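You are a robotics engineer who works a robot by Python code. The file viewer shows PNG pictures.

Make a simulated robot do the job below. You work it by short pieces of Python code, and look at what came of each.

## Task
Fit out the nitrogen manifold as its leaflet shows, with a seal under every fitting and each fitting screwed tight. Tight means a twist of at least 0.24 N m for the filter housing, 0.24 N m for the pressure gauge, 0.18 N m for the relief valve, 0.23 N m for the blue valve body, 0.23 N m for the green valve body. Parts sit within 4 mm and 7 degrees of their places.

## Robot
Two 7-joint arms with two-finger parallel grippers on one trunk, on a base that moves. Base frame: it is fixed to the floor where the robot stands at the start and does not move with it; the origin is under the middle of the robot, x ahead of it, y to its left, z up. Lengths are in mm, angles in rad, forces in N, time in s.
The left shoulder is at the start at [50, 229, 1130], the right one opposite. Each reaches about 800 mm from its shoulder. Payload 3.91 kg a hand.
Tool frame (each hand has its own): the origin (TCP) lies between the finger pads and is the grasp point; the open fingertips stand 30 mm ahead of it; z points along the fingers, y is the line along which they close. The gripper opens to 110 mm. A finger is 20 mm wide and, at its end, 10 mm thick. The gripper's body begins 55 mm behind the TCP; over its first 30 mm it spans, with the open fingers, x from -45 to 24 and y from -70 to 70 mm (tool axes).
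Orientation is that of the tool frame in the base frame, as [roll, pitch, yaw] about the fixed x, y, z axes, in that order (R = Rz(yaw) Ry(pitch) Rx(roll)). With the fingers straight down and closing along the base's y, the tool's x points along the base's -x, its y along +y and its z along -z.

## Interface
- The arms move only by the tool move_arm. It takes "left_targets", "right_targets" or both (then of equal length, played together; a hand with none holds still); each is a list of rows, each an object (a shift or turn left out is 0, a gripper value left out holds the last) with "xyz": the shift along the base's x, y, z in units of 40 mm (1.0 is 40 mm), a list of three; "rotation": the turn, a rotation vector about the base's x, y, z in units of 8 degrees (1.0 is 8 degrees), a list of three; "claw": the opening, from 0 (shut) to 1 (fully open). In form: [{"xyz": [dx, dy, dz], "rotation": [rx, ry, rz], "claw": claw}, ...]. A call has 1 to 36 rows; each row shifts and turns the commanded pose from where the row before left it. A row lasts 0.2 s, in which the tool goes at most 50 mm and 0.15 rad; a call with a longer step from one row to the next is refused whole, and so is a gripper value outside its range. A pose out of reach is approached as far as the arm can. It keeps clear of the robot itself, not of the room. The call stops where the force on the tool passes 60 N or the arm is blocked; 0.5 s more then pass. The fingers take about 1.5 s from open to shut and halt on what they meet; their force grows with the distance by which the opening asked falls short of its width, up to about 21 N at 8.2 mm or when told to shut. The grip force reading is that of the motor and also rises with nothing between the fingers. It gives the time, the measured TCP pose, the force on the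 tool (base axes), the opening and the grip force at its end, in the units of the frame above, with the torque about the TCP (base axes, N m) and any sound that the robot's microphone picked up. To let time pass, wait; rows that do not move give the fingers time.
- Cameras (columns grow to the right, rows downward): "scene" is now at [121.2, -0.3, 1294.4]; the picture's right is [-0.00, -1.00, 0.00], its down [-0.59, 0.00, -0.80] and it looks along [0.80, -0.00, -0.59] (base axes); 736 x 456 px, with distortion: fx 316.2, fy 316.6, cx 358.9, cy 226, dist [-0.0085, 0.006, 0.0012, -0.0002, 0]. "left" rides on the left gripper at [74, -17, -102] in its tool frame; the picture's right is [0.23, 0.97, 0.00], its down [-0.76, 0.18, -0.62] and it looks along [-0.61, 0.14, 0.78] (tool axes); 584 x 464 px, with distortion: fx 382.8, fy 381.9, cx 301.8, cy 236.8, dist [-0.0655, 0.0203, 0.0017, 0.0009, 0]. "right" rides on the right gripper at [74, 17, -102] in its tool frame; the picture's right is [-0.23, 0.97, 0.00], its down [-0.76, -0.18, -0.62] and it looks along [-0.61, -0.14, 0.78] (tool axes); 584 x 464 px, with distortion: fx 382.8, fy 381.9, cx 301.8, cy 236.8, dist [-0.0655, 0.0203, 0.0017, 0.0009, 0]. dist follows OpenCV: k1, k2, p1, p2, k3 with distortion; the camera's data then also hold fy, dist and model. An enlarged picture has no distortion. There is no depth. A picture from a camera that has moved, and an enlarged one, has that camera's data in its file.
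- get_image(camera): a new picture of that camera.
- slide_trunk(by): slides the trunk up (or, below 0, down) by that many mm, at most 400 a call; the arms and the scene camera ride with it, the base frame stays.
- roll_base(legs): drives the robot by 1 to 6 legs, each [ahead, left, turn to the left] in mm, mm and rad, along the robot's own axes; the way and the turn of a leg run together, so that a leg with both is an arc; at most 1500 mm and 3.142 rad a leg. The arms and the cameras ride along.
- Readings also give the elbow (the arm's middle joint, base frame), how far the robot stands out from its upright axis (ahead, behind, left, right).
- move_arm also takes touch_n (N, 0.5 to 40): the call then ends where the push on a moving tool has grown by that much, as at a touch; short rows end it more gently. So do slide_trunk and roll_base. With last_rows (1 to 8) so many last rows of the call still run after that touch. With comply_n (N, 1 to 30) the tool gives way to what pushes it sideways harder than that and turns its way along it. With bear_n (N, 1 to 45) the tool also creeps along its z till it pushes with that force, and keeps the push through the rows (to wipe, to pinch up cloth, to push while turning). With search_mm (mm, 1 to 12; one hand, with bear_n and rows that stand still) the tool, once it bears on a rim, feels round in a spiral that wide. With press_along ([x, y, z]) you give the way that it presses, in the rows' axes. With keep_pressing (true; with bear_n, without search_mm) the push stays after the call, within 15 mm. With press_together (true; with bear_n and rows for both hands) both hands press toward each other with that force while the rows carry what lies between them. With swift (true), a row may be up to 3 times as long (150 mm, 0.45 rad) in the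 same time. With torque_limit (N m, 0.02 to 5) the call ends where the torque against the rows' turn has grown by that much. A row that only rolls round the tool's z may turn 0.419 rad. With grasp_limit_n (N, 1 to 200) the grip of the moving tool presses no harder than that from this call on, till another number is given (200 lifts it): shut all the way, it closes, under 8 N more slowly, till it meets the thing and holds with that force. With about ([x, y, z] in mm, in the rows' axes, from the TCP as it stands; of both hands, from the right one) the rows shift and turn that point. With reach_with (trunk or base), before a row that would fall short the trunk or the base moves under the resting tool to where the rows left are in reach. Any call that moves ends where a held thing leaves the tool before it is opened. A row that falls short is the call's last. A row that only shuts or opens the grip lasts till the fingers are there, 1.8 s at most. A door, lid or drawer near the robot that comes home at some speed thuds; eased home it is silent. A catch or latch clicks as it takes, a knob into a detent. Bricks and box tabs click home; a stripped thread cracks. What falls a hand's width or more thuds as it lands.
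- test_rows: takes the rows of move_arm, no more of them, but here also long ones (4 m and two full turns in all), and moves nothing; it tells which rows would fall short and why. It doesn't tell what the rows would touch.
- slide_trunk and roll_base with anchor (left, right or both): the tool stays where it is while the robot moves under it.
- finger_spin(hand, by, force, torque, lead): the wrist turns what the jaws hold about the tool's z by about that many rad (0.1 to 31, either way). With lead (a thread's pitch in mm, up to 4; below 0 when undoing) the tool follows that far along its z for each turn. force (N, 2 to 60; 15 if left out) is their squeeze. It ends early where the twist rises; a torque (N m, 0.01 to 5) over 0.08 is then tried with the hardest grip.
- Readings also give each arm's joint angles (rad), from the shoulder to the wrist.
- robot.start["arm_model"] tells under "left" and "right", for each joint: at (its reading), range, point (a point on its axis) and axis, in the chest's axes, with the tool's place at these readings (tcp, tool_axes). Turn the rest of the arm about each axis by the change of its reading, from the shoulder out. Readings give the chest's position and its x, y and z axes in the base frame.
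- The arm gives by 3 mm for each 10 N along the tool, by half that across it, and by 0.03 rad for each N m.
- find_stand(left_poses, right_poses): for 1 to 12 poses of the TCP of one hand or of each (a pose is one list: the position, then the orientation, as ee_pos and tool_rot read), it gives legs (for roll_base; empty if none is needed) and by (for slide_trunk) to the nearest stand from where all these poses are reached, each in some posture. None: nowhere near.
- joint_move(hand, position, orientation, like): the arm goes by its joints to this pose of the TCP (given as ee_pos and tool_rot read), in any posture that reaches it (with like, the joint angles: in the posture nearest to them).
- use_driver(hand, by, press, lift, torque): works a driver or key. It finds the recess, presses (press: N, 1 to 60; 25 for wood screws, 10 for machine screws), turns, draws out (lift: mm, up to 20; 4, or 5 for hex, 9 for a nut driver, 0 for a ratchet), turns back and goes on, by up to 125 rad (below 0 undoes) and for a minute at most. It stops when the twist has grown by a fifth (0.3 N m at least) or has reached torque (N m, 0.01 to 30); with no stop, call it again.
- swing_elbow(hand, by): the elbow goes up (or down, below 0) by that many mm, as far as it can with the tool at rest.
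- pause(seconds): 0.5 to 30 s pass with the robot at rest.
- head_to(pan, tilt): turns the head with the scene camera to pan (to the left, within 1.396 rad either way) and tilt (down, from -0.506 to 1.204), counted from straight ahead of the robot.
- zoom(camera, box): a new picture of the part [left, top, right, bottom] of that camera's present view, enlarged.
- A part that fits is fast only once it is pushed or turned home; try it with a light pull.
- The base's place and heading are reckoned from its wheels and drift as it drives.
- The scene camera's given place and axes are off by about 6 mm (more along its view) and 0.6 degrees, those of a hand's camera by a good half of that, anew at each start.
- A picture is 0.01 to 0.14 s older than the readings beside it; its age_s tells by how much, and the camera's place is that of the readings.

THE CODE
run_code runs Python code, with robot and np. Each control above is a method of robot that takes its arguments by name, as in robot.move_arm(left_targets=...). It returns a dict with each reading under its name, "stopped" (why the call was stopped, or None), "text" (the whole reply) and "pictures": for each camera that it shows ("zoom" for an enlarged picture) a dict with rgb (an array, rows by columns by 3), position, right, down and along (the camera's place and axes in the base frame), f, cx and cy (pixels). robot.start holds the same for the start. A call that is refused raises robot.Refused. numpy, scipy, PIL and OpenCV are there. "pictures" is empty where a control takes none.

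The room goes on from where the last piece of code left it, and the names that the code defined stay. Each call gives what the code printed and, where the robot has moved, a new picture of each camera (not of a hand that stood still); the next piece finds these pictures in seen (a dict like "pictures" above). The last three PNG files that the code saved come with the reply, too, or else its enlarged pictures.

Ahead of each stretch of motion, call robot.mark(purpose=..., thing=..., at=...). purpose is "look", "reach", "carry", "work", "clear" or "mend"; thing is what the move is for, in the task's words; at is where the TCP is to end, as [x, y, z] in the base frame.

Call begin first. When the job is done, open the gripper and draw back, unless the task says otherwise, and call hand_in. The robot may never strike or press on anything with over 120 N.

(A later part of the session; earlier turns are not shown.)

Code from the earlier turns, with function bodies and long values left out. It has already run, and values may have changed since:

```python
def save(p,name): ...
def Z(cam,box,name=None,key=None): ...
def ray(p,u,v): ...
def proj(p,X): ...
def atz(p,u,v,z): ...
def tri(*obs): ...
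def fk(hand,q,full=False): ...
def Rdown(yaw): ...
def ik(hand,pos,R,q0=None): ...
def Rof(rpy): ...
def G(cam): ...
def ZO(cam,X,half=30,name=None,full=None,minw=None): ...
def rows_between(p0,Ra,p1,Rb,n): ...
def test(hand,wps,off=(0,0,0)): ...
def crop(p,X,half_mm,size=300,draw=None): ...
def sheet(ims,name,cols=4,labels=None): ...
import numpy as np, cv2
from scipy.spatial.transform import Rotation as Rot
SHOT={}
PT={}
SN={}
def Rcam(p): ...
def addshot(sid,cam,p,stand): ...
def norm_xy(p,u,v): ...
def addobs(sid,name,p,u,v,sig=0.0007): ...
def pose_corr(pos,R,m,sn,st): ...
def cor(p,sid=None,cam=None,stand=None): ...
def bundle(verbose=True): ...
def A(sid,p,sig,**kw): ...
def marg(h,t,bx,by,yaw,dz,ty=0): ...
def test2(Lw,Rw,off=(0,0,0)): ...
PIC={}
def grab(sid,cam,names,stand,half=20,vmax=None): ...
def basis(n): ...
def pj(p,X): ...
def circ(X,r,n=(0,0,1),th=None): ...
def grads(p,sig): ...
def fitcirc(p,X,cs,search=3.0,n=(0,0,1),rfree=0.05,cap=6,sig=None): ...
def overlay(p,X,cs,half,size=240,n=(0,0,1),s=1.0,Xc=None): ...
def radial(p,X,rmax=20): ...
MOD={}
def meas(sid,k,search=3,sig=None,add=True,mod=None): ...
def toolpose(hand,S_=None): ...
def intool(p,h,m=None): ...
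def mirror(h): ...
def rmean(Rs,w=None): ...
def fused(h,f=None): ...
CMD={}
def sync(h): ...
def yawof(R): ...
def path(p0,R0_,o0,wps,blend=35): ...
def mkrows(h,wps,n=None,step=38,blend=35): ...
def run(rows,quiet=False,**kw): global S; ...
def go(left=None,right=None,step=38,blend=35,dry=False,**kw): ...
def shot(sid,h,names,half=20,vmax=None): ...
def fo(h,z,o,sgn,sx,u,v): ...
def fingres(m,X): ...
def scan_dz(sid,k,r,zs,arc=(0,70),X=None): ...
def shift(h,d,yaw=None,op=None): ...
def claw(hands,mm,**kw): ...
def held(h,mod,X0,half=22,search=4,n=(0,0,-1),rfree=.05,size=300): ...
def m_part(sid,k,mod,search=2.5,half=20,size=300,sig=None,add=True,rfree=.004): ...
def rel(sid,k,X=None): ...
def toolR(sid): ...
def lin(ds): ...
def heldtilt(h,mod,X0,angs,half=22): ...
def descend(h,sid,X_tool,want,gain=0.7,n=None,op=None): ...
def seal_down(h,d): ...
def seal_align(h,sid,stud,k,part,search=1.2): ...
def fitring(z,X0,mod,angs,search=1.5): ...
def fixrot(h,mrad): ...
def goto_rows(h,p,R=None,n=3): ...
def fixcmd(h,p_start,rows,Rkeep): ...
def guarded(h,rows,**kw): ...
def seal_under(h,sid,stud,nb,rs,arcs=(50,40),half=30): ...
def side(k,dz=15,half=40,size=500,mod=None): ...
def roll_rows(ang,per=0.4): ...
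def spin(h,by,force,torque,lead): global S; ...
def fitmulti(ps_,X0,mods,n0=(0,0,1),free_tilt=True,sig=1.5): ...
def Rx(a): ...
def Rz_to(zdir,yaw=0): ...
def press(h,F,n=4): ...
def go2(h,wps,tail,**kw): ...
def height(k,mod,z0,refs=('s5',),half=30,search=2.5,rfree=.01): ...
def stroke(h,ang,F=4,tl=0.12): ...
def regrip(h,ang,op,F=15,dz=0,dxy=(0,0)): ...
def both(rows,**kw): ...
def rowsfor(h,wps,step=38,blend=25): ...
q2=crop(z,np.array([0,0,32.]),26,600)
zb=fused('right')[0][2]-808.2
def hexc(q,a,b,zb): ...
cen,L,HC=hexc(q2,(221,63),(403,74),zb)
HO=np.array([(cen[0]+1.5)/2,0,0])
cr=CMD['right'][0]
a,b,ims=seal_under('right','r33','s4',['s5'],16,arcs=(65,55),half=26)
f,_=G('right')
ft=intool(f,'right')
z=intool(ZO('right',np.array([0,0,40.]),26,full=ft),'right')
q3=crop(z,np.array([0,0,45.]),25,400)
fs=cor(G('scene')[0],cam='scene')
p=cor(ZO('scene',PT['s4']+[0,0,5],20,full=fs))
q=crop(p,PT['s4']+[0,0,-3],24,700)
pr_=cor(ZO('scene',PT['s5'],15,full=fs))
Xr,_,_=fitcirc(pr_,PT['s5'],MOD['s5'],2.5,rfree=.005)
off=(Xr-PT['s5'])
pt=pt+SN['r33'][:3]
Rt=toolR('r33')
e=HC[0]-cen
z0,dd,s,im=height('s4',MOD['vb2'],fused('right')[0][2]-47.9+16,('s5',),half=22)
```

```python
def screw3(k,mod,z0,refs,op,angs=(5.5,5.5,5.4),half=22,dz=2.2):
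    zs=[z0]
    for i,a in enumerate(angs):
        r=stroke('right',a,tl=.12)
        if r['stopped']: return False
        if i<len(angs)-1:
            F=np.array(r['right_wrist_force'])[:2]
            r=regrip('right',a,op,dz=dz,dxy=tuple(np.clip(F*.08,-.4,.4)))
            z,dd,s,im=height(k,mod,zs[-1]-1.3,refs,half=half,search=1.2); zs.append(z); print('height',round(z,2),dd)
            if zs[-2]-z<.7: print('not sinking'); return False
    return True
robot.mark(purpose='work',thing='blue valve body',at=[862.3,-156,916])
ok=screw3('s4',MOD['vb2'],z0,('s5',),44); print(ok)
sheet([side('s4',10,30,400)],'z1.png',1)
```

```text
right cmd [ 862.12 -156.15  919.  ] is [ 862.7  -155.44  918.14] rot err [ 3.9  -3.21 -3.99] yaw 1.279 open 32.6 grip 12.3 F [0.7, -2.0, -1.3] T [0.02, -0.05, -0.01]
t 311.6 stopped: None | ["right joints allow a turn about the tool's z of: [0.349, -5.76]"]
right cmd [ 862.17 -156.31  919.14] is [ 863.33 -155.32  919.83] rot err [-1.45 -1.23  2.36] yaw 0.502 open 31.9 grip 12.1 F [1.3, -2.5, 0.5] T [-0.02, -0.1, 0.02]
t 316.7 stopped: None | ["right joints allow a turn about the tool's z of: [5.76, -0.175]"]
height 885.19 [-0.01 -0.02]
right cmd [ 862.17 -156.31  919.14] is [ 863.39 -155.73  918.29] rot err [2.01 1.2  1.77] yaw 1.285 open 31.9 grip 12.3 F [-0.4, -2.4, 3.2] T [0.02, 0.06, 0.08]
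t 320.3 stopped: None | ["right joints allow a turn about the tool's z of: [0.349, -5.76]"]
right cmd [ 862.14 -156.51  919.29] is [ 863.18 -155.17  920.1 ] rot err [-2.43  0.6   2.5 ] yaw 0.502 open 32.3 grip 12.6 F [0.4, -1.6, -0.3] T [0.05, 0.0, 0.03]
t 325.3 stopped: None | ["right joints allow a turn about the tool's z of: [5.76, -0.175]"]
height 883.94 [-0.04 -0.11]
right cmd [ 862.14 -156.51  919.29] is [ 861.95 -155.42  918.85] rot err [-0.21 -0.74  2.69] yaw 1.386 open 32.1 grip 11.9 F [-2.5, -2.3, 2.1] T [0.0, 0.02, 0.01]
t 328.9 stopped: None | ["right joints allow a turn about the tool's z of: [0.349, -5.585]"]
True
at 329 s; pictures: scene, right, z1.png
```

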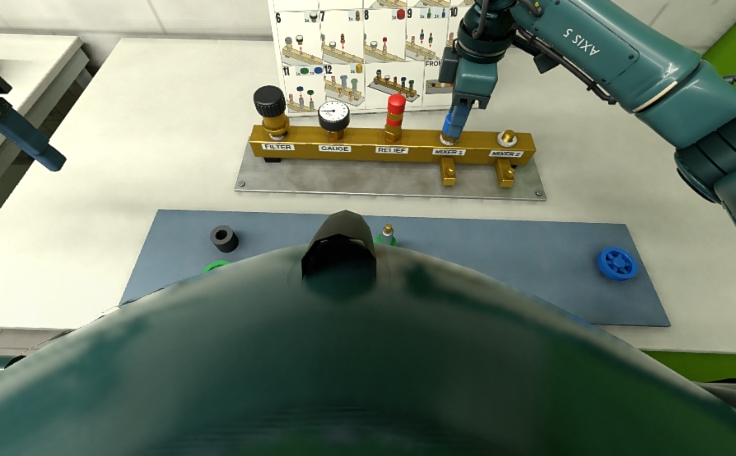

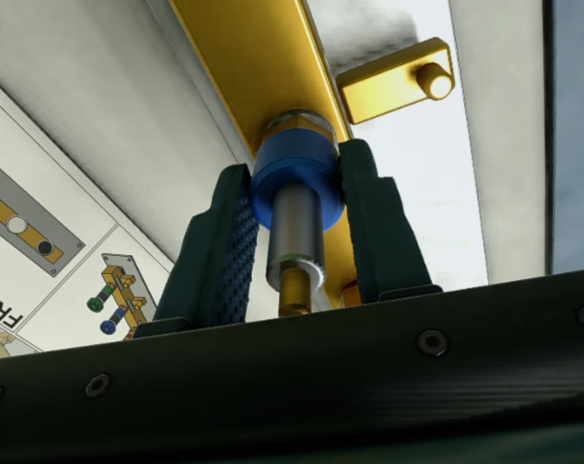

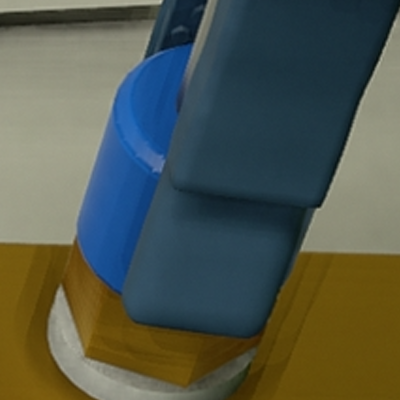

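```python
robot.mark(purpose='work',thing='blue valve body',at=[862.3,-156,916.5])
r=run({'right':[{'claw':43/110},{'xyz':[-.1/40,-.2/40,-.5/40]}]+roll_rows(-4.9,.41)})
r=spin('right',7,20,0.31,1.5)
z,dd,s,im=height('s4',MOD['vb2'],882.2,('s5',),half=22,search=1.2); print(z,dd,s); sheet([im,side('s4',10,30,400)],'z1.png',2)
```

```text
right cmd [ 862.04 -156.71  917.15] is [ 864.3  -153.9   916.12] rot err [-1.91 -2.73  6.65] yaw 0.007 open 43.2 grip 0.1 F [-0.2, 0.4, 0.2] T [0.02, 0.02, 0.01]
t 332.8 stopped: None | ["right joints allow a turn about the tool's z of: [5.236, -0.698]"]
['t: 347.6', 'fingers rolled: 2.374', 'strokes: 3', 'stopped: the twist at the wrist rose to the torque asked for']
right [ 862.57 -155.19  915.3 ] yaw -1.810434476117272 tilt [   -0.56    -2.7  -1000.  ] open 48.7 F [-1.1, 0.3, 0.1] T [0.01, 0.02, 0.01] q [1.344, 0.606, -1.321, 1.557, -1.761, 1.688, -0.419]
882.0552576773991 [-0.07 -0.18] 1.0075325382126297
at 348 s; pictures: scene, right, z1.png
```

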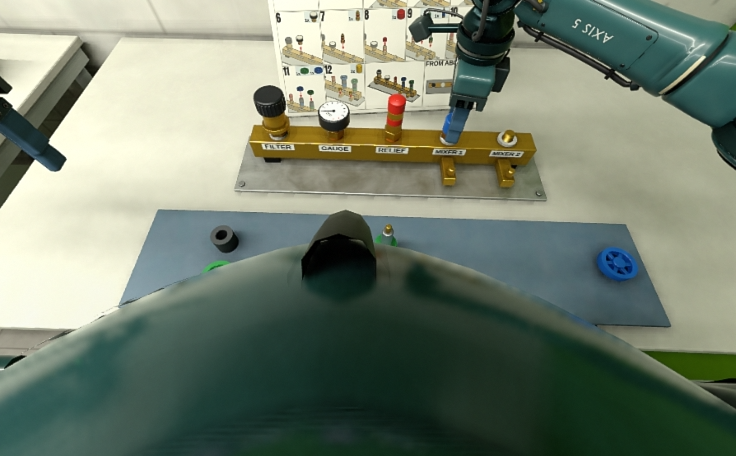

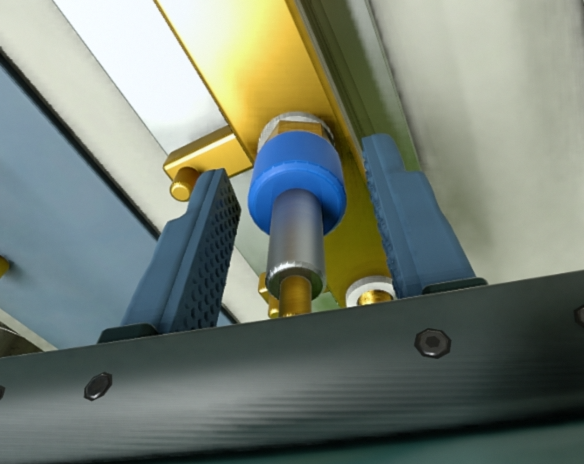

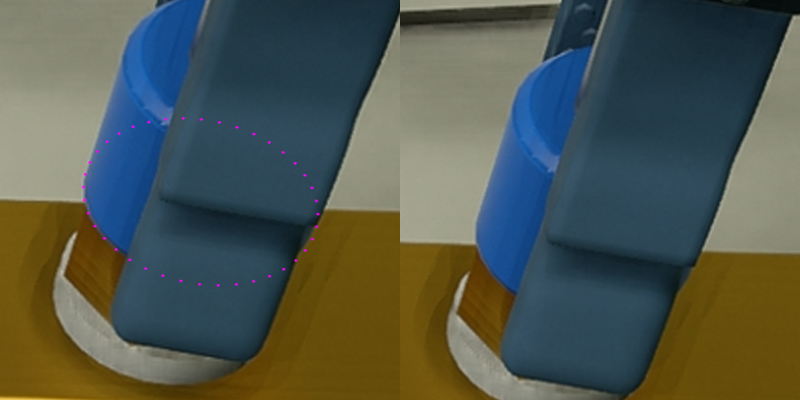

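```python
robot.mark(purpose='reach',thing='green valve body',at=[665.8,-36.6,893])
cr=CMD['right'][0]; y0=yawof(CMD['right'][1]); g=PT['gv']
r=go2('right',[(cr[0],cr[1],1010,y0,48),(770,-100,1005,-.8,48),(g[0],g[1],975,.35,48),(g[0],g[1],935,.35,48),(g[0],g[1],902,.35,48)],[4,3,2],step=41)
PT['gvb']=PT['gv']-[0,0,65]; print(shot('r34','right',['gvb','sl2','y1'],half=26))
if ('r34','sl2') in PIC: m_part('r34','sl2',MOD['sl2']); bundle(False)
MOD['vb']=[(-73,16.4,(0,75)),(-50,16.4,(90,40)),(-50,16.4,(-90,40))]
p=cor(PIC['r34','gvb'],'r34'); X,s_,sc=fitcirc(p,PT['gv'],MOD['vb'],2,rfree=.02); X=atz(p,*pj(p,X),PT['gv'][2]); im=overlay(p,X,MOD['vb'],28,400,Xc=PT['gvb'],s=s_); t=rel('r34','gvb',X); print(X,s_,t,PT['gv'])
sheet([im,side('s4',35,55,400)],'z1.png',2)
```

```text
right cmd [665.84 -36.62 893.  ] is [664.4  -37.91 892.98] rot err [-2.15  1.51 -4.62] yaw 0.345 open 48.7 grip 0.1 F [-0.6, -0.4, 0.4] T [0.01, -0.03, -0.01]
t 353.1 stopped: None | ["right joints allow a turn about the tool's z of: [4.887, -1.222]"]
['gvb', 'sl2']
[665.71 -37.03 896.02] 1.0028263207971007 [-0.72  0.22 -2.44] [665.82 -36.66 896.02]
at 353 s; pictures: scene, right, z1.png
```

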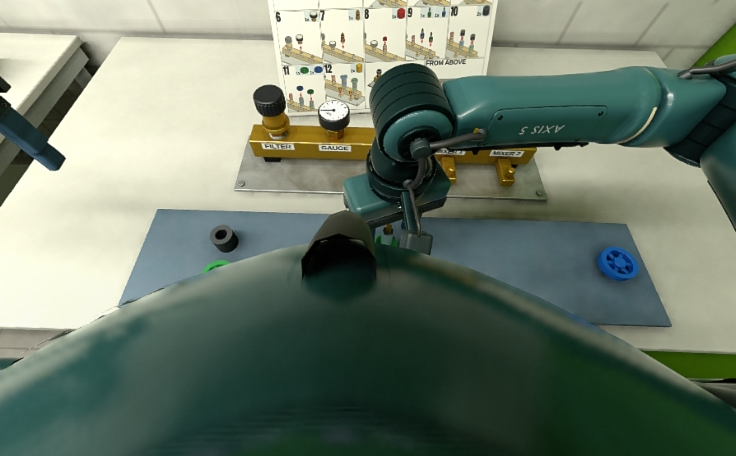

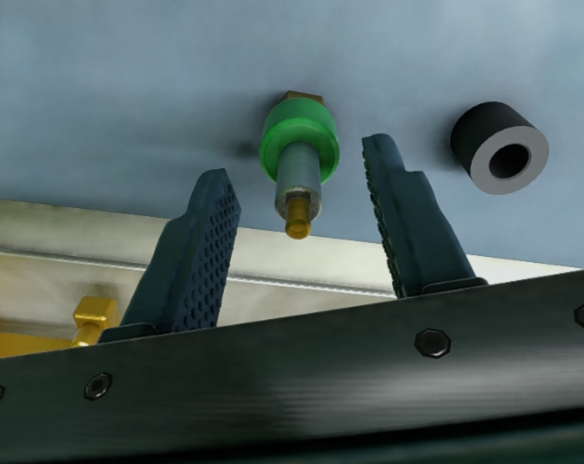

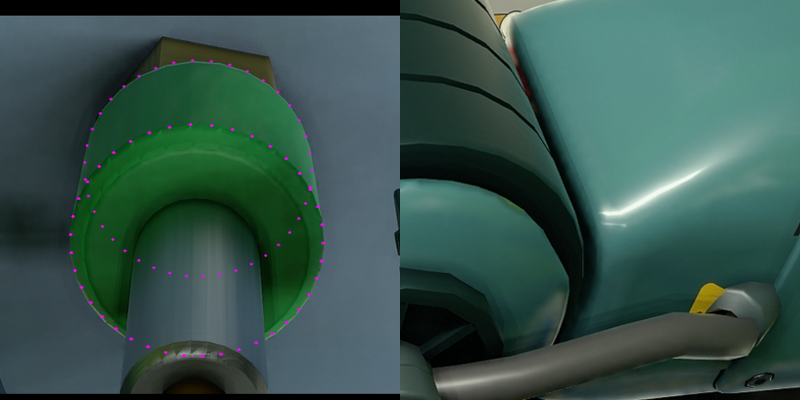

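```python
robot.mark(purpose='reach',thing='green valve body',at=[665.7,-36.8,857])
d=toolR('r34')@(t*[1,1,0]); pr=CMD['right'][0]+d*.4; pr[2]=857
r=run({'right':goto_rows('right',pr,Rdown(.35),4)+[{'claw':0}]},grasp_limit_n=15)
f,_=G('right'); ft=intool(f,'right'); z=intool(ZO('right',np.array([0,0,28.]),28,full=ft),'right'); zt=fused('right')[0][2]-PT['gv'][2]
X,s_,sc=fitcirc(z,[0,0,zt],[(-73,16.4,(0,60))],2,n=(0,0,-1),rfree=.01); X=atz(z,*pj(z,X),zt); print('valve axis in tool',X,s_); VX=X
q2=crop(z,np.array([0,0,32.]),26,600); save(q2,'z2.png')
```

```text
right cmd [666.08 -36.45 857.  ] is [664.83 -37.96 856.37] rot err [-2.75  1.81 -5.25] yaw 0.345 open 31.9 grip 14.3 F [0.0, 0.8, 0.0] T [-0.02, -0.03, 0.0]
t 355.0 stopped: None | ["right joints allow a turn about the tool's z of: [4.887, -1.222]"]
valve axis in tool [ -0.85  -0.08 -39.65] 1.0030770741541986
at 355 s; pictures: scene, right, z2.png
```

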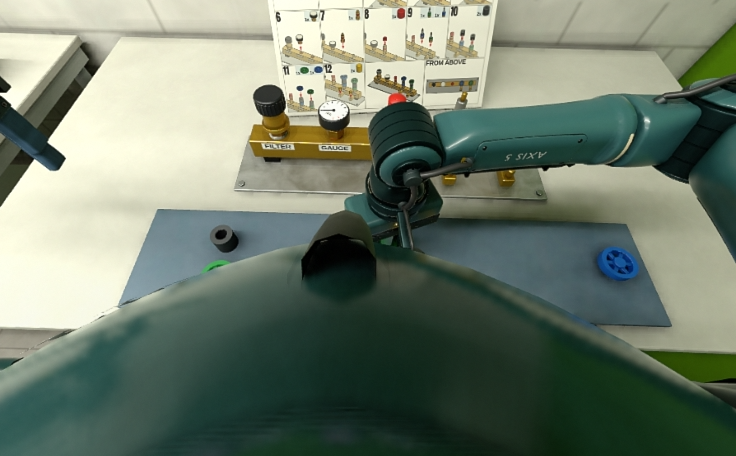

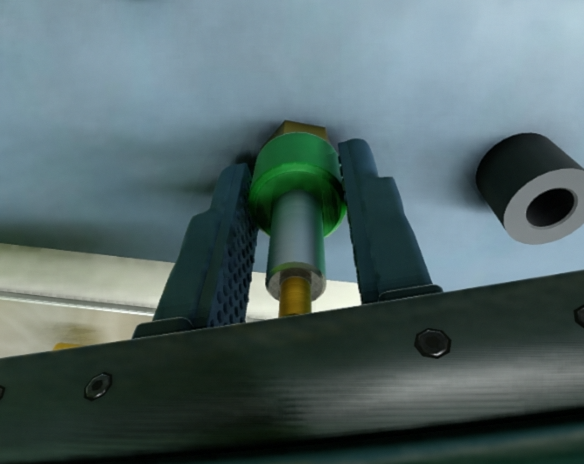

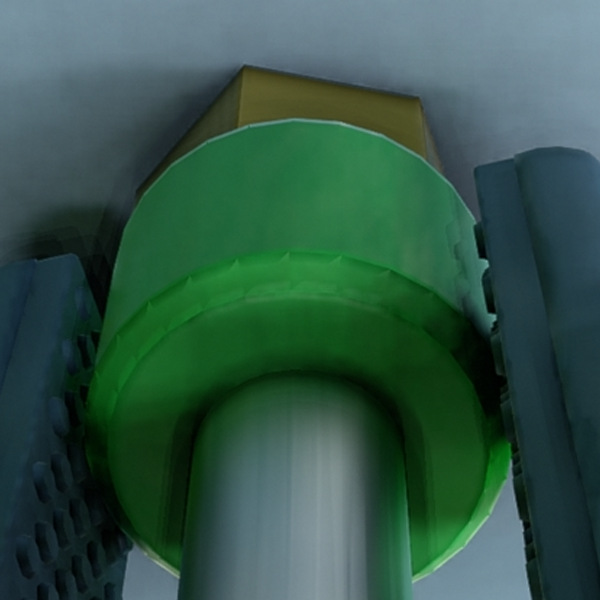

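```python
zb=fused('right')[0][2]-808.2
cen,L,HC=hexc(q2,(245,66),(419,97),zb); print(zb,cen,L)
HO=np.array([(cen[0]+VX[0])/2,0,0]); CMD['right']=(CMD['right'][0]+[-.5,-.8,-.3],CMD['right'][1])
robot.mark(purpose='carry',thing='green valve body to the MIXER 2 stud',at=[858,-256,933])
cr=CMD['right'][0]; s=PT['s5']-Rdown(.35)@HO-[0,.6,0]
r=go2('right',[(cr[0]+3,cr[1]-3,920,.35),(750,-225,962,.35),(s[0],s[1],966,.35),(s[0],s[1],941,.35)],[3,2,1.5,1])
shot('r35','right',['s5'],half=26); p=cor(PIC['r35','s5'],'r35'); m=[(-12.2,16,(0,65)),(-17.2,16,(0,55))]
X,s_,sc=fitcirc(p,PT['s5'],m,2,rfree=.002); X=atz(p,*pj(p,X),PT['s5'][2]); ims=[overlay(p,X,m,30,400)]
print('seal',rel('r35','s5',X),'stud by readings',rel('r35','s5',PT['s5']),'foot',HO)
# where the seal lies on its stud, from the earlier view of it
p=cor(PIC['r33','s5'],'r33'); m=[(-12.2,16),(-12.8,9.6,'near')]; Xs_,s_,sc=fitcirc(p,PT['s5'],m,1.5,rfree=.005); print('seal offset on stud',atz(p,*pj(p,Xs_),PT['s5'][2])-PT['s5']); SO=atz(p,*pj(p,Xs_),PT['s5'][2])-PT['s5']
ims.append(overlay(p,Xs_,m,24,400,Xc=PT['s5']-[0,0,10]))
f,_=G('right'); ft=intool(f,'right'); z=intool(ZO('right',np.array([0,0,40.]),26,full=ft),'right'); q3=crop(z,np.array([0,0,45.]),25,400)
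for X_ in HC: u,v=pj(q3,X_); cv2.circle(q3['rgb'],(int(u),int(v)),2,(255,0,255),-1)
sheet(ims+[q3,side('s5',10,30,400)],'z1.png',2)
```

```text
48.169411735686936 [-0.56  0.26 48.17] 15.824727454027801
right cmd [ 858.47 -256.51  933.5 ] is [ 858.63 -254.96  932.09] rot err [-2.36  2.69 -4.32] yaw 0.346 open 31.9 grip 13.3 F [-0.4, -0.9, -1.3] T [-0.02, 0.02, -0.01]
t 358.7 stopped: None | ["right joints allow a turn about the tool's z of: [5.76, -0.175]"]
seal [ 0.32 -1.08 51.92] stud by readings [-0.39 -0.77 51.91] foot [-0.7  0.   0. ]
seal offset on stud [-0.34 -0.06  0.  ]
at 359 s; pictures: scene, right, z1.png
```

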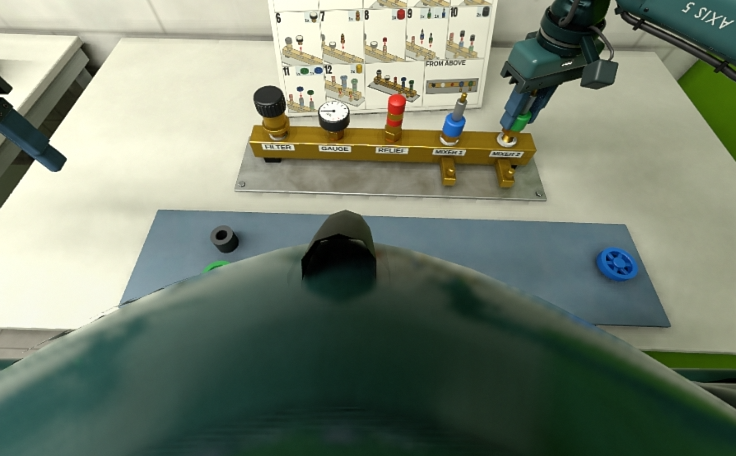

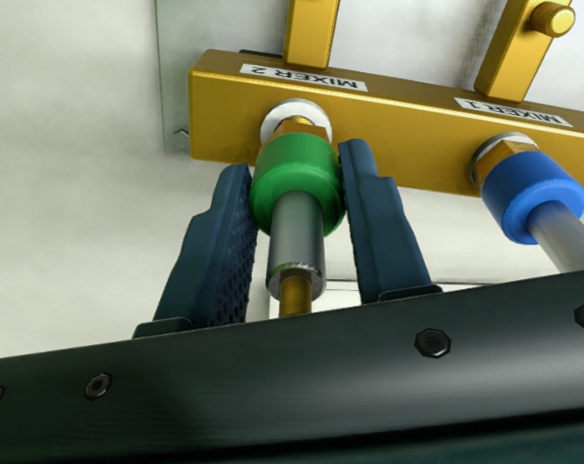

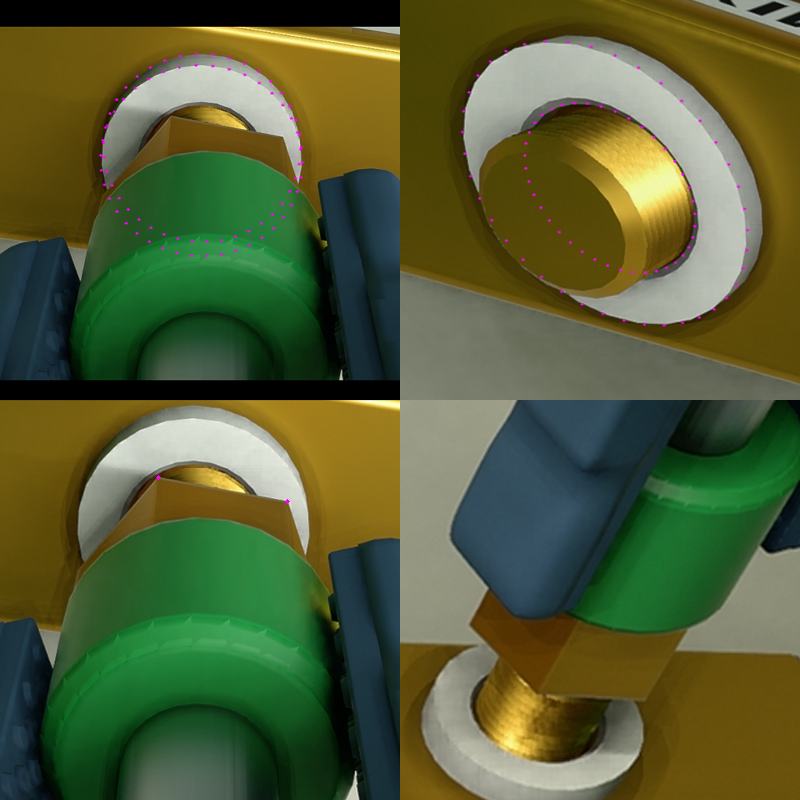

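```python
robot.mark(purpose='carry',thing='green valve body onto the MIXER 2 stud',at=[858.3,-256,919.5])
r=guarded('right',lin([(-.2,-1.0,-.8),(0,0,-1.5)]+[(0,0,-2.3)]*5),touch_n=6)
PT['B']=np.array([*PT['s4'][:2],882.05]); MOD['B']=MOD['vb2']
z0,dd,s,im=height('s5',MOD['vb2'],fused('right')[0][2]-48+15,('B',),half=22); print(z0,dd,s)
sheet([im,side('s5',10,30,400)],'z1.png',2)
```

```text
right cmd [ 858.27 -257.51  919.7 ] is [ 857.62 -255.79  921.35] rot err [-2.47  1.03 -5.16] yaw 0.345 open 31.9 grip 13.9 F [0.5, -0.4, -1.8] T [-0.01, -0.02, -0.02]
t 360.4 stopped: None | ["right joints allow a turn about the tool's z of: [5.76, -0.175]"]
887.3416273985051 [0.24 0.38] 0.9981667380977041
at 360 s; pictures: scene, right, z1.png
```

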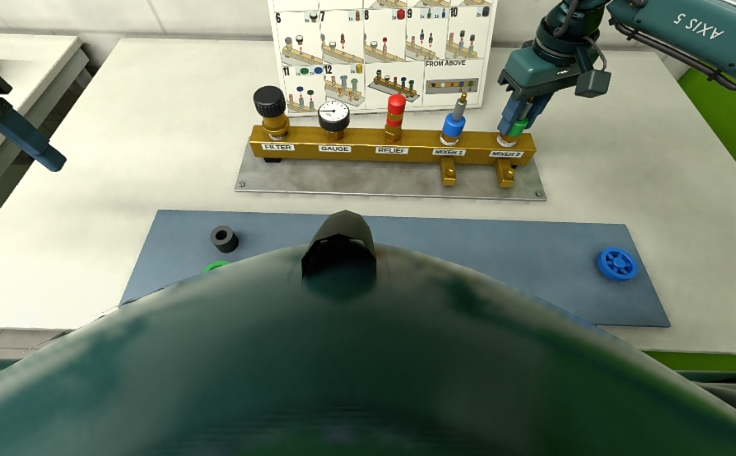

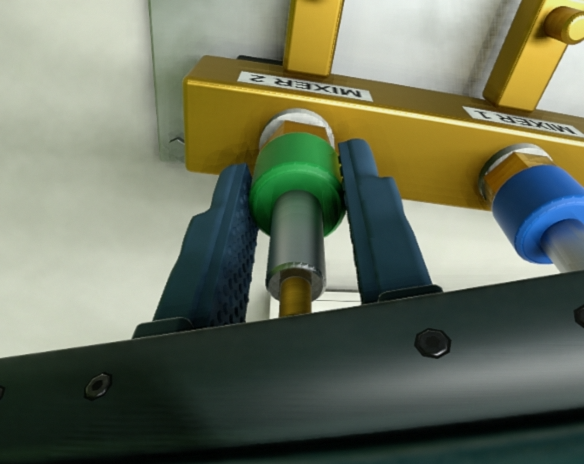

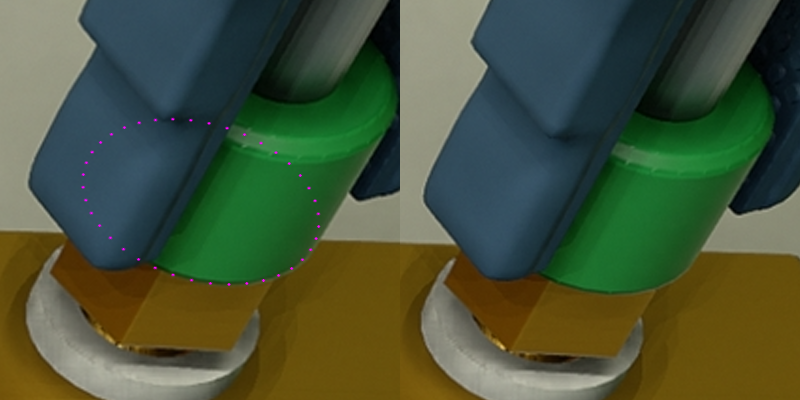

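```python
robot.mark(purpose='work',thing='green valve body',at=[858.6,-255.8,916])
p0,Ra=CMD['right']; ab=Ra@np.array([-.7,0,0]); ang=5.5
r=run({'right':lin([(0,0,-1.8),(0,0,0)])+roll_rows(ang,.4)},bear_n=4,torque_limit=0.12,about=ab.tolist())
assert not r['stopped']
Rz=Rot.from_euler('z',-ang).as_matrix(); AX=p0+ab; CMD['right']=(np.r_[(AX-Rz@ab)[:2],CMD['right'][0][2]-1.2],Rz@Ra)
r=regrip('right',ang,44,dz=1.6,dxy=tuple((AX-CMD['right'][0])[:2]))
z1,dd,s,im=height('s5',MOD['vb2'],885.2,('B',),half=22,search=1.5); print('height',z1,dd)
assert z1<885.8
ok=screw3('s5',MOD['vb2'],z1,('B',),44,angs=(5.5,5.4),dz=1.6); print(ok)
sheet([im,side('s5',10,30,400)],'z1.png',2)
```

```text
right cmd [ 858.27 -257.51  917.9 ] is [ 857.86 -256.98  918.49] rot err [ 1.03 -2.64 -6.2 ] yaw 1.127 open 31.9 grip 14.3 F [2.8, -1.1, 0.9] T [-0.17, -0.05, 0.03]
t 364.3 stopped: None | ["right joints allow a turn about the tool's z of: [0.349, -5.585]"]
right cmd [ 858.93 -257.27  918.89] is [ 859.22 -256.    919.19] rot err [-2.6  -2.61 -7.71] yaw 0.342 open 31.9 grip 14.0 F [2.7, -2.0, 0.6] T [-0.06, 0.01, 0.04]
t 369.1 stopped: None | ["right joints allow a turn about the tool's z of: [5.76, -0.175]"]
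height 884.9173533109927 [0.17 0.26]
right cmd [ 858.93 -257.27  918.89] is [ 858.55 -256.68  917.53] rot err [-3.77 -3.98 -0.08] yaw 1.133 open 32.0 grip 12.9 F [2.5, -3.0, 3.1] T [-0.12, 0.07, 0.03]
t 372.7 stopped: None | ["right joints allow a turn about the tool's z of: [0.349, -5.585]"]
right cmd [ 859.13 -257.51  917.93] is [ 859.08 -255.5   916.33] rot err [ 0.57 -2.08 -4.07] yaw 0.346 open 32.5 grip 12.4 F [0.9, -3.3, -0.2] T [0.02, 0.0, 0.01]
t 377.7 stopped: None | ["right joints allow a turn about the tool's z of: [5.76, -0.175]"]
height 883.72 [0.08 0.13]
right cmd [ 859.13 -257.51  917.93] is [ 859.07 -255.39  915.06] rot err [-2.92  2.39 -4.75] yaw 1.228 open 32.2 grip 12.2 F [-1.2, -3.8, 2.8] T [-0.02, 0.07, 0.03]
t 381.2 stopped: None | ["right joints allow a turn about the tool's z of: [0.524, -5.585]"]
True
at 381 s; pictures: scene, right, z1.png
```

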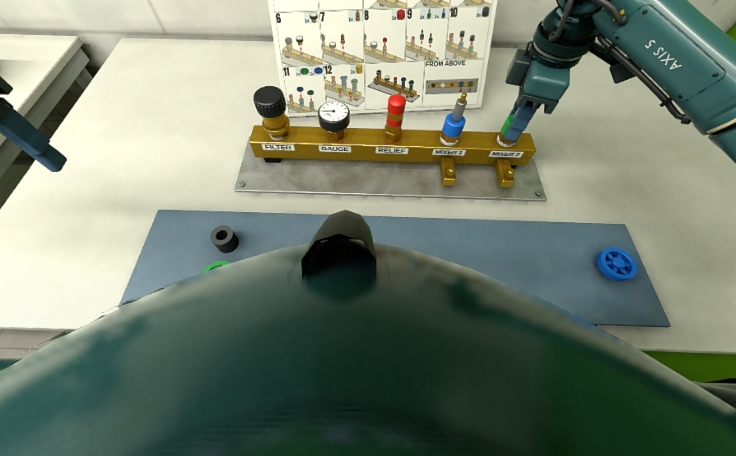

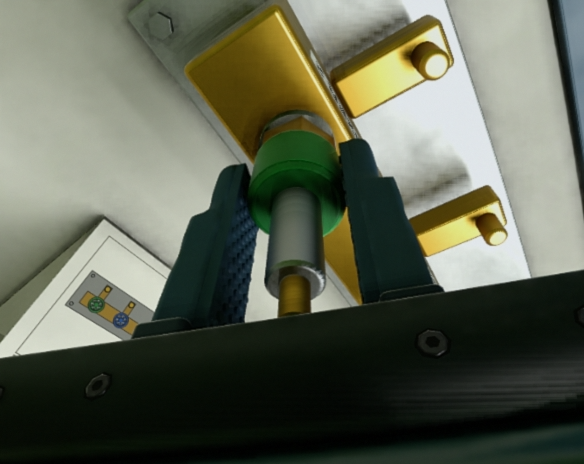

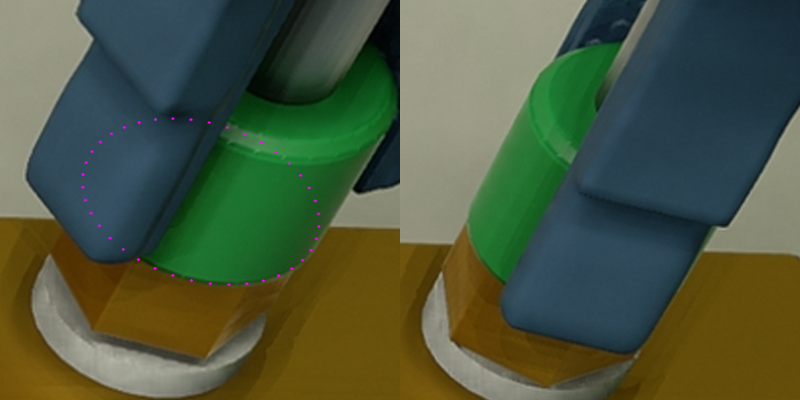

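```python
robot.mark(purpose='work',thing='green valve body',at=[858.6,-255.8,916])
r=run({'right':[{'claw':43/110},{'xyz':[0,-.5/40,3/40]}]+roll_rows(-5.3,.41)})
r=spin('right',7,20,0.31,1.5)
z,dd,s,im=height('s5',MOD['vb2'],882,('B',),half=22,search=1.2); print(z,dd,s); sheet([im,side('s5',10,30,400),side('s4',35,55,400)],'z1.png',3)
print(PT['sl1'],PT['sl2'],PT['gw'],PT['bw'])
```

```text
right cmd [ 859.13 -258.01  916.86] is [ 860.24 -254.45  916.28] rot err [2.52 4.63 2.27] yaw 0.252 open 43.6 grip 0.0 F [-0.1, -0.4, -0.5] T [0.0, 0.03, 0.0]
t 384.9 stopped: None | ["right joints allow a turn about the tool's z of: [5.76, -0.349]"]
['t: 399.6', 'fingers rolled: 2.391', 'strokes: 3', 'stopped: the twist at the wrist rose to the torque asked for']
right [ 859.04 -256.    917.14] yaw -1.610296161796947 tilt [   -0.11     1.6  -1000.  ] open 48.8 F [-0.2, -0.1, 0.5] T [-0.01, -0.03, -0.01] q [1.257, 0.826, -1.194, 1.588, -1.78, 1.714, -0.829]
882.2715305104934 [0.16 0.24] 0.9937467763416691
[683.8  213.97 838.2 ] [661.35  56.02 838.2 ] [620.41 209.85 825.63] [ 643.32 -393.23  825.67]
at 400 s; pictures: scene, right, z1.png
```

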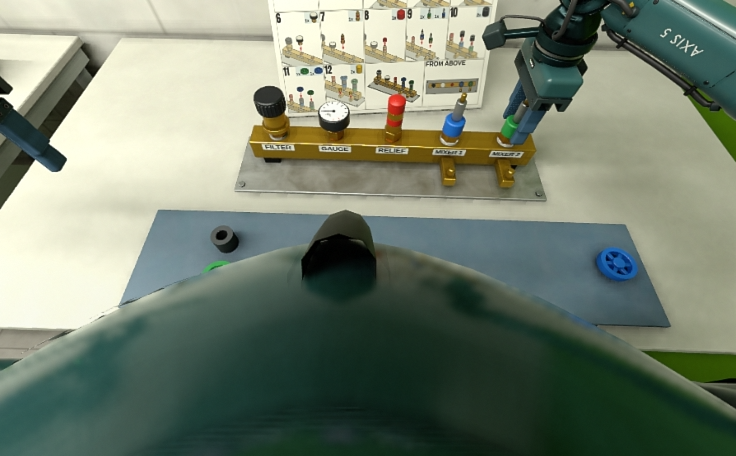

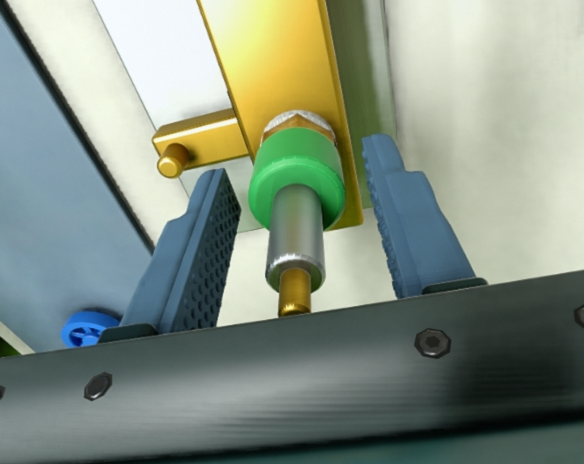

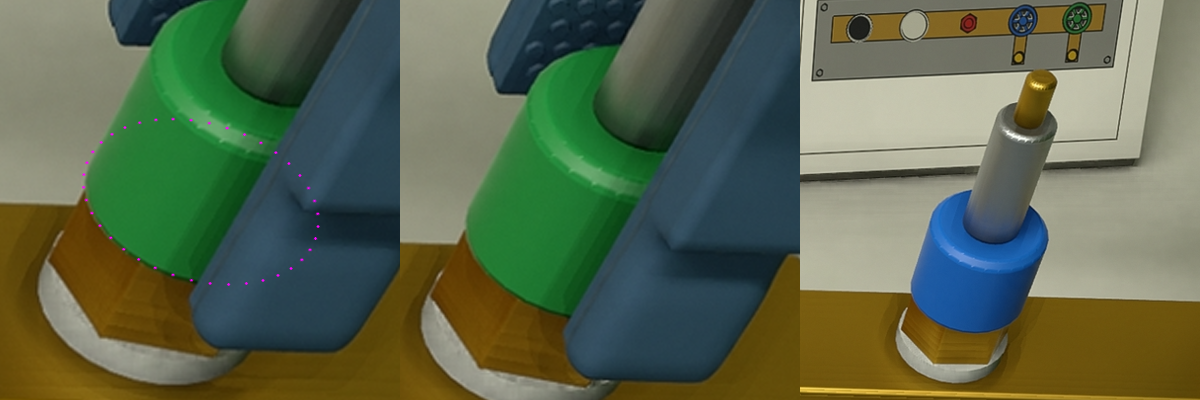

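```python
robot.mark(purpose='reach',thing='sleeve',at=[661.3,56,880])
cr=CMD['right'][0]; y0=yawof(CMD['right'][1]); g=PT['sl2']; YW=-.3
r=go2('right',[(cr[0],cr[1],1012,y0,48),(760,-190,1008,-1.1,48),(g[0]+8,g[1]-20,950,YW,48),(g[0],g[1],920,YW,48),(g[0],g[1],889,YW,48)],[4,3,2],step=41)
print(shot('r36','right',['sl2','sl1','gw'],half=24)); im=m_part('r36','sl2',MOD['sl2'],size=400,half=24); bundle(False); t=rel('r36','sl2'); print(t,PT['sl2'],SN['r36'][:3])
sheet([im,side('s5',35,55,400)],'z1.png',2)
```

```text
right cmd [661.35  56.02 880.  ] is [662.09  56.04 881.27] rot err [ 0.06 -3.64  0.02] yaw -0.3 open 48.8 grip 0.2 F [-0.6, 0.4, -0.2] T [0.01, 0.02, 0.01]
t 403.7 stopped: None | ["right joints allow a turn about the tool's z of: [4.189, -1.92]"]
['sl2']
[ 1.06 -0.86 42.97] [661.28  55.98 838.3 ] [0.25 0.38 0.01]
at 404 s; pictures: scene, right, z1.png
```

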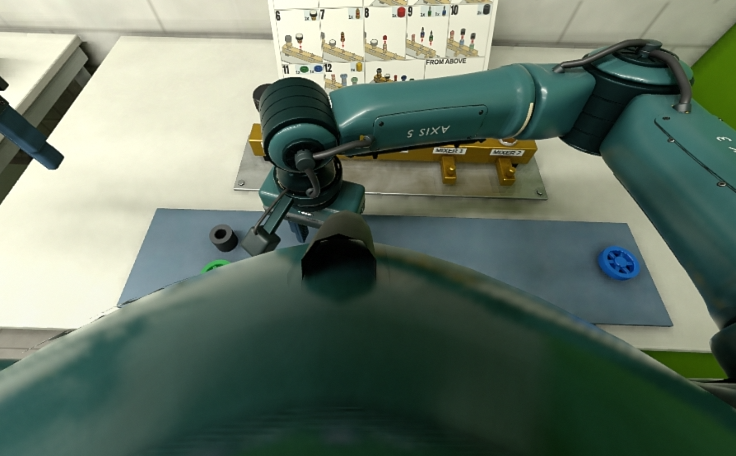

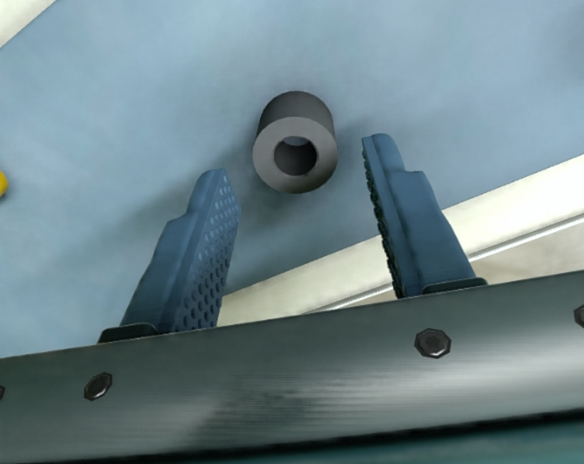

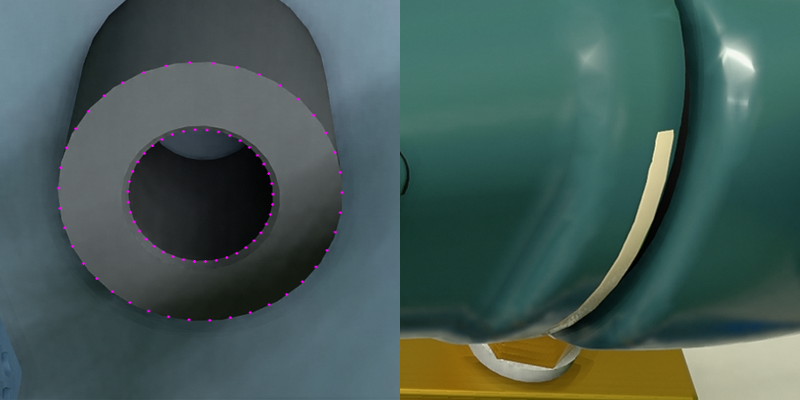

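```python
def take(h,sid,t,z,yaw,F=13,gain=.6,n=3):
    d=toolR(sid)@(t*[1,1,0]); pr=CMD[h][0]+d*gain; pr[2]=z
    return run({h:goto_rows(h,pr,Rdown(yaw),n)+[{'claw':0}]},grasp_limit_n=F)
SLH=[(0,16.7),(-0.6,8.6,'near'),(-30,16.7,(0,50))]
robot.mark(purpose='reach',thing='sleeve',at=[661.3,56,846])
r=take('right','r36',t,845,YW)
zt=fused('right')[0][2]-838.3; Xs,X,s,im,z=held('right',SLH,[0,0,zt],half=26,size=400,rfree=.02,search=2); print(Xs,X,s,zt); HO=(Xs+X)/2
robot.mark(purpose='carry',thing='sleeve to the blue valve body',at=[862.4,-156,984])
cr=CMD['right'][0]; s=PT['s4']-Rdown(YW)@(HO*[1,1,0])-[.3,.5,0]; zb=HO[2]+30
r=go2('right',[(cr[0]+3,cr[1]-3,915,YW),(770,-115,1005,YW),(s[0],s[1],1018,YW),(s[0],s[1],957+zb,YW)],[4,3,2,1.5])
def valve_in_tool(sid,k,nb,zbody):
    PT['V']=np.array([*PT[k][:2],zbody+18]); shot(sid,'right',['V'],half=26); p=cor(PIC[sid,'V'],sid); top=np.array([*PT[k][:2],zbody+73])
    m=[(-73,16.4,(0,80)),(-50,16.4,(90,25)),(-50,16.4,(-90,25))]; X,s_,sc=fitcirc(p,top,m,2.2,rfree=.01); X=atz(p,*pj(p,X),top[2])
    print('valve by picture',rel(sid,'V',X),'by readings',rel(sid,'V',top),round(s_,3)); return rel(sid,'V',X),overlay(p,X,m,28,400,Xc=PT['V'],s=s_)
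v,im1=valve_in_tool('r37','s4',[],882.1)
Xs,X,s,im2,z=held('right',SLH,HO,half=26,size=400,rfree=.02,search=1.5); print(Xs,X,s); HO=(Xs+X)/2
sheet([im,im1,im2,side('s4',70,35,400)],'z1.png',2)
```

```text
right cmd [660.59  55.71 845.  ] is [662.07  55.75 844.57] rot err [ 0.13 -2.31  0.12] yaw -0.3 open 33.3 grip 11.8 F [-0.4, 0.0, 0.3] T [0.01, 0.04, 0.0]
t 405.7 stopped: None | ["right joints allow a turn about the tool's z of: [4.189, -1.92]"]
[1.73 0.12 5.07] [ 0.62 -0.17  6.73] 1.01654755945754 6.273394299624897
right cmd [ 863.31 -156.58  982.4 ] is [ 862.74 -158.01  983.66] rot err [-1.36 -2.54  0.64] yaw -0.299 open 33.3 grip 11.9 F [-0.8, 0.0, -0.3] T [0.01, 0.01, 0.0]
t 409.7 stopped: None | ["right joints allow a turn about the tool's z of: [4.887, -1.047]"]
valve by picture [ 0.35  0.94 28.56] by readings [ 1.    2.1  28.56] 1.001
[1.71 0.13 5.11] [ 1.18 -0.01  5.9 ] 1.0079344463375148
at 410 s; pictures: scene, right, z1.png
```

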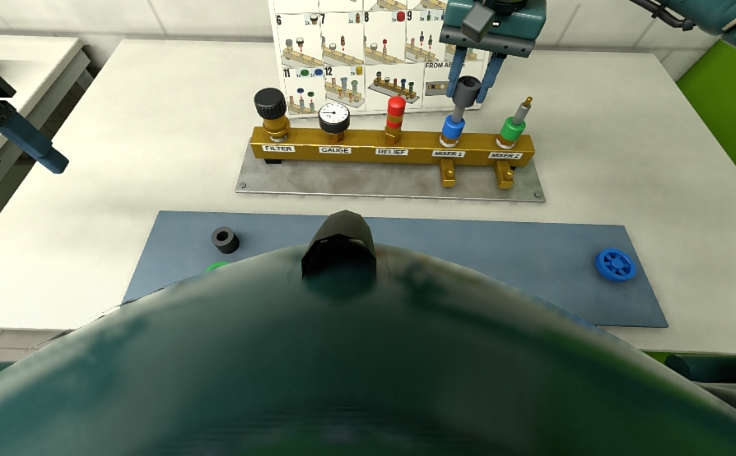

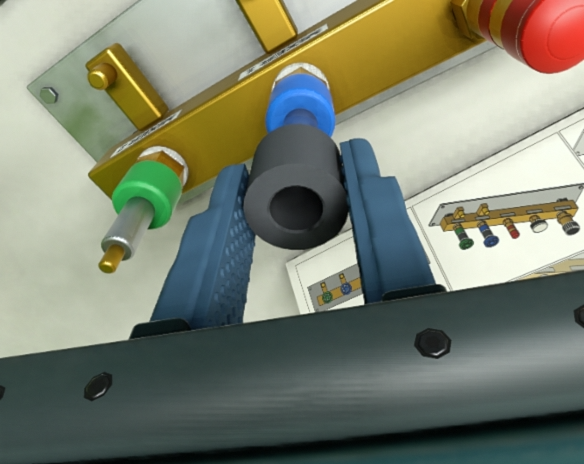

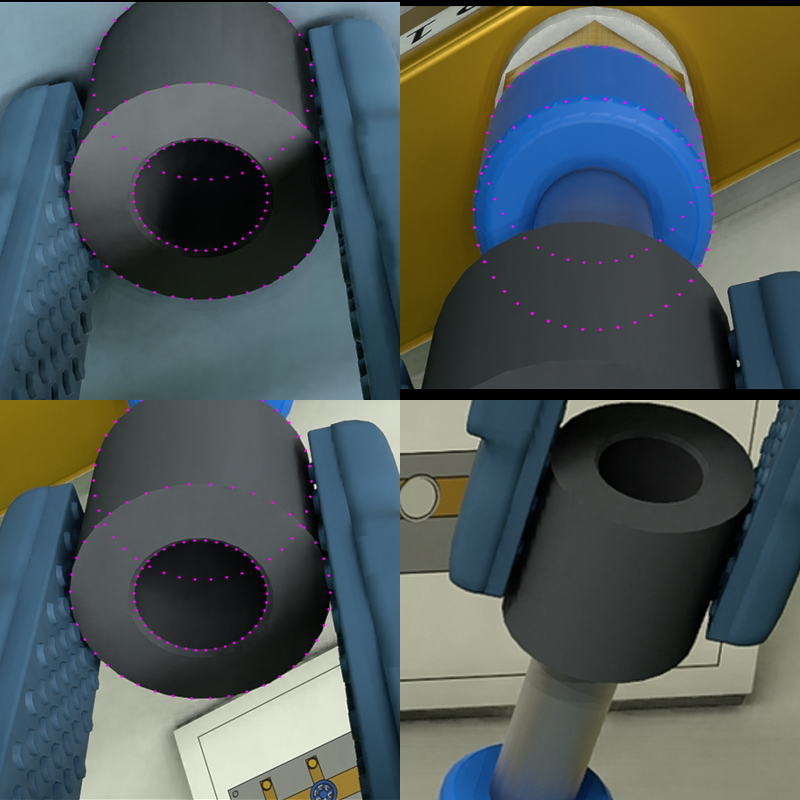

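```python
robot.mark(purpose='carry',thing='sleeve onto the blue valve body',at=[863.5,-156.3,944])
r=guarded('right',lin([(.6,.5,-2),(0,0,-3),(0,0,-4)]+[(0,0,-5)]*5+[(0,0,-4),(0,0,-3)]),touch_n=6)
sheet([side('s4',40,40,400)],'z1.png',1)
```

```text
right cmd [ 863.91 -156.08  941.4 ] is [ 864.16 -156.14  976.45] rot err [-1.41 -2.12 -0.06] yaw -0.3 open 33.3 grip 12.2 F [-1.6, -0.9, -0.3] T [0.0, -0.02, 0.02]
t 411.0 stopped: stopped in row 4 (right hand): the force on the tool changed by as much as was asked; the commanded pose now lies on the row's line, as far along as the tool got | ["right joints allow a turn about the tool's z of: [4.887, -1.047]", "stopped in row 4 (right hand): the force on the tool changed by as much as was asked; the commanded pose now lies on the row's line, as far along as the tool got"]
at 411 s; pictures: scene, right, z1.png
```

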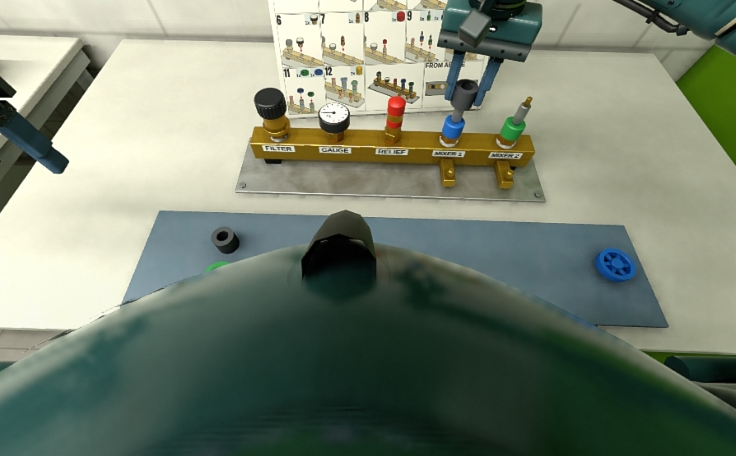

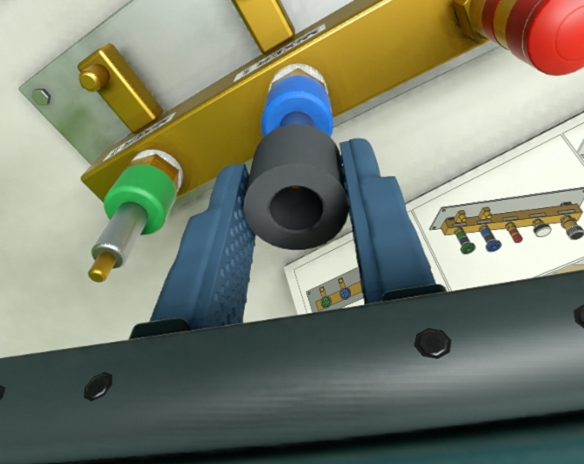

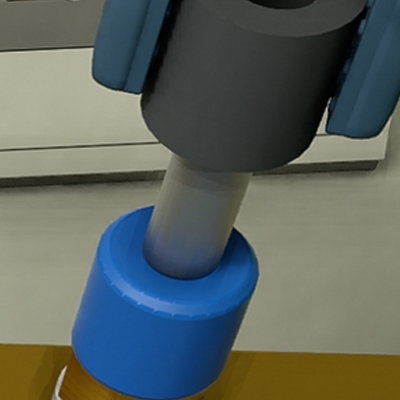

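```python
v,im1=valve_in_tool('r38','s4',[],882.1)
Xs,X,s,im2,z=held('right',[(0,16.85),(-0.6,8.7,'near'),(-30,16.85,(0,50))],HO,half=26,size=400,rfree=.02,search=1.5); print(Xs,X,s); HO=(Xs+X)/2
d=toolR('r38')@((v-HO)*[1,1,0]); print(d,CMD['right'][0]); sheet([im1,im2],'z1.png',2)
```

```text
valve by picture [ 2.15 -0.12 21.34] by readings [ 1.77 -0.11 21.34] 1.003
[ 1.1  -0.04  5.99] [1.43 0.05 5.49] 0.9951036708056
[-0.88  0.14 -0.  ] [ 863.91 -156.08  976.45]
at 411 s; pictures: z1.png
```

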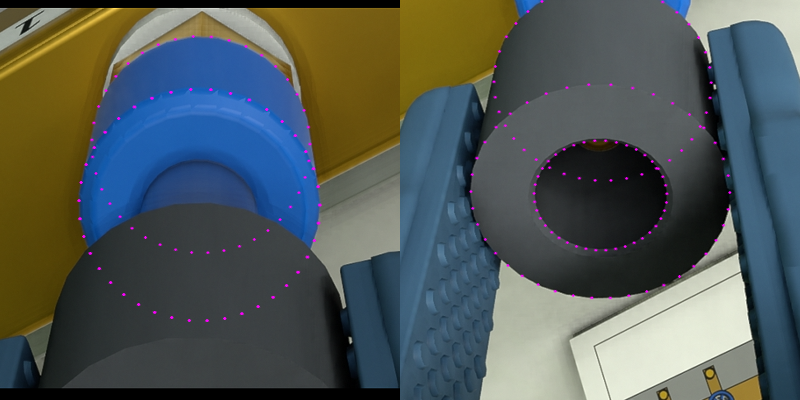

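```python
robot.mark(purpose='carry',thing='sleeve onto the blue valve body',at=[863.2,-156.2,944])
r=guarded('right',lin([(-1.0,-.05,0),(0,0,-3),(0,0,-4)]+[(0,0,-5)]*4+[(0,0,-4),(0,0,-3)]),touch_n=7)
sheet([side('s4',40,40,400)],'z1.png',1)
```

```text
right cmd [ 862.91 -156.13  942.45] is [ 862.21 -155.52  944.24] rot err [-0.83 -5.19 -0.32] yaw -0.3 open 33.3 grip 11.9 F [2.3, 0.0, 1.7] T [-0.02, -0.05, 0.0]
t 413.3 stopped: None | ["right joints allow a turn about the tool's z of: [4.887, -1.047]"]
at 413 s; pictures: scene, right, z1.png
```

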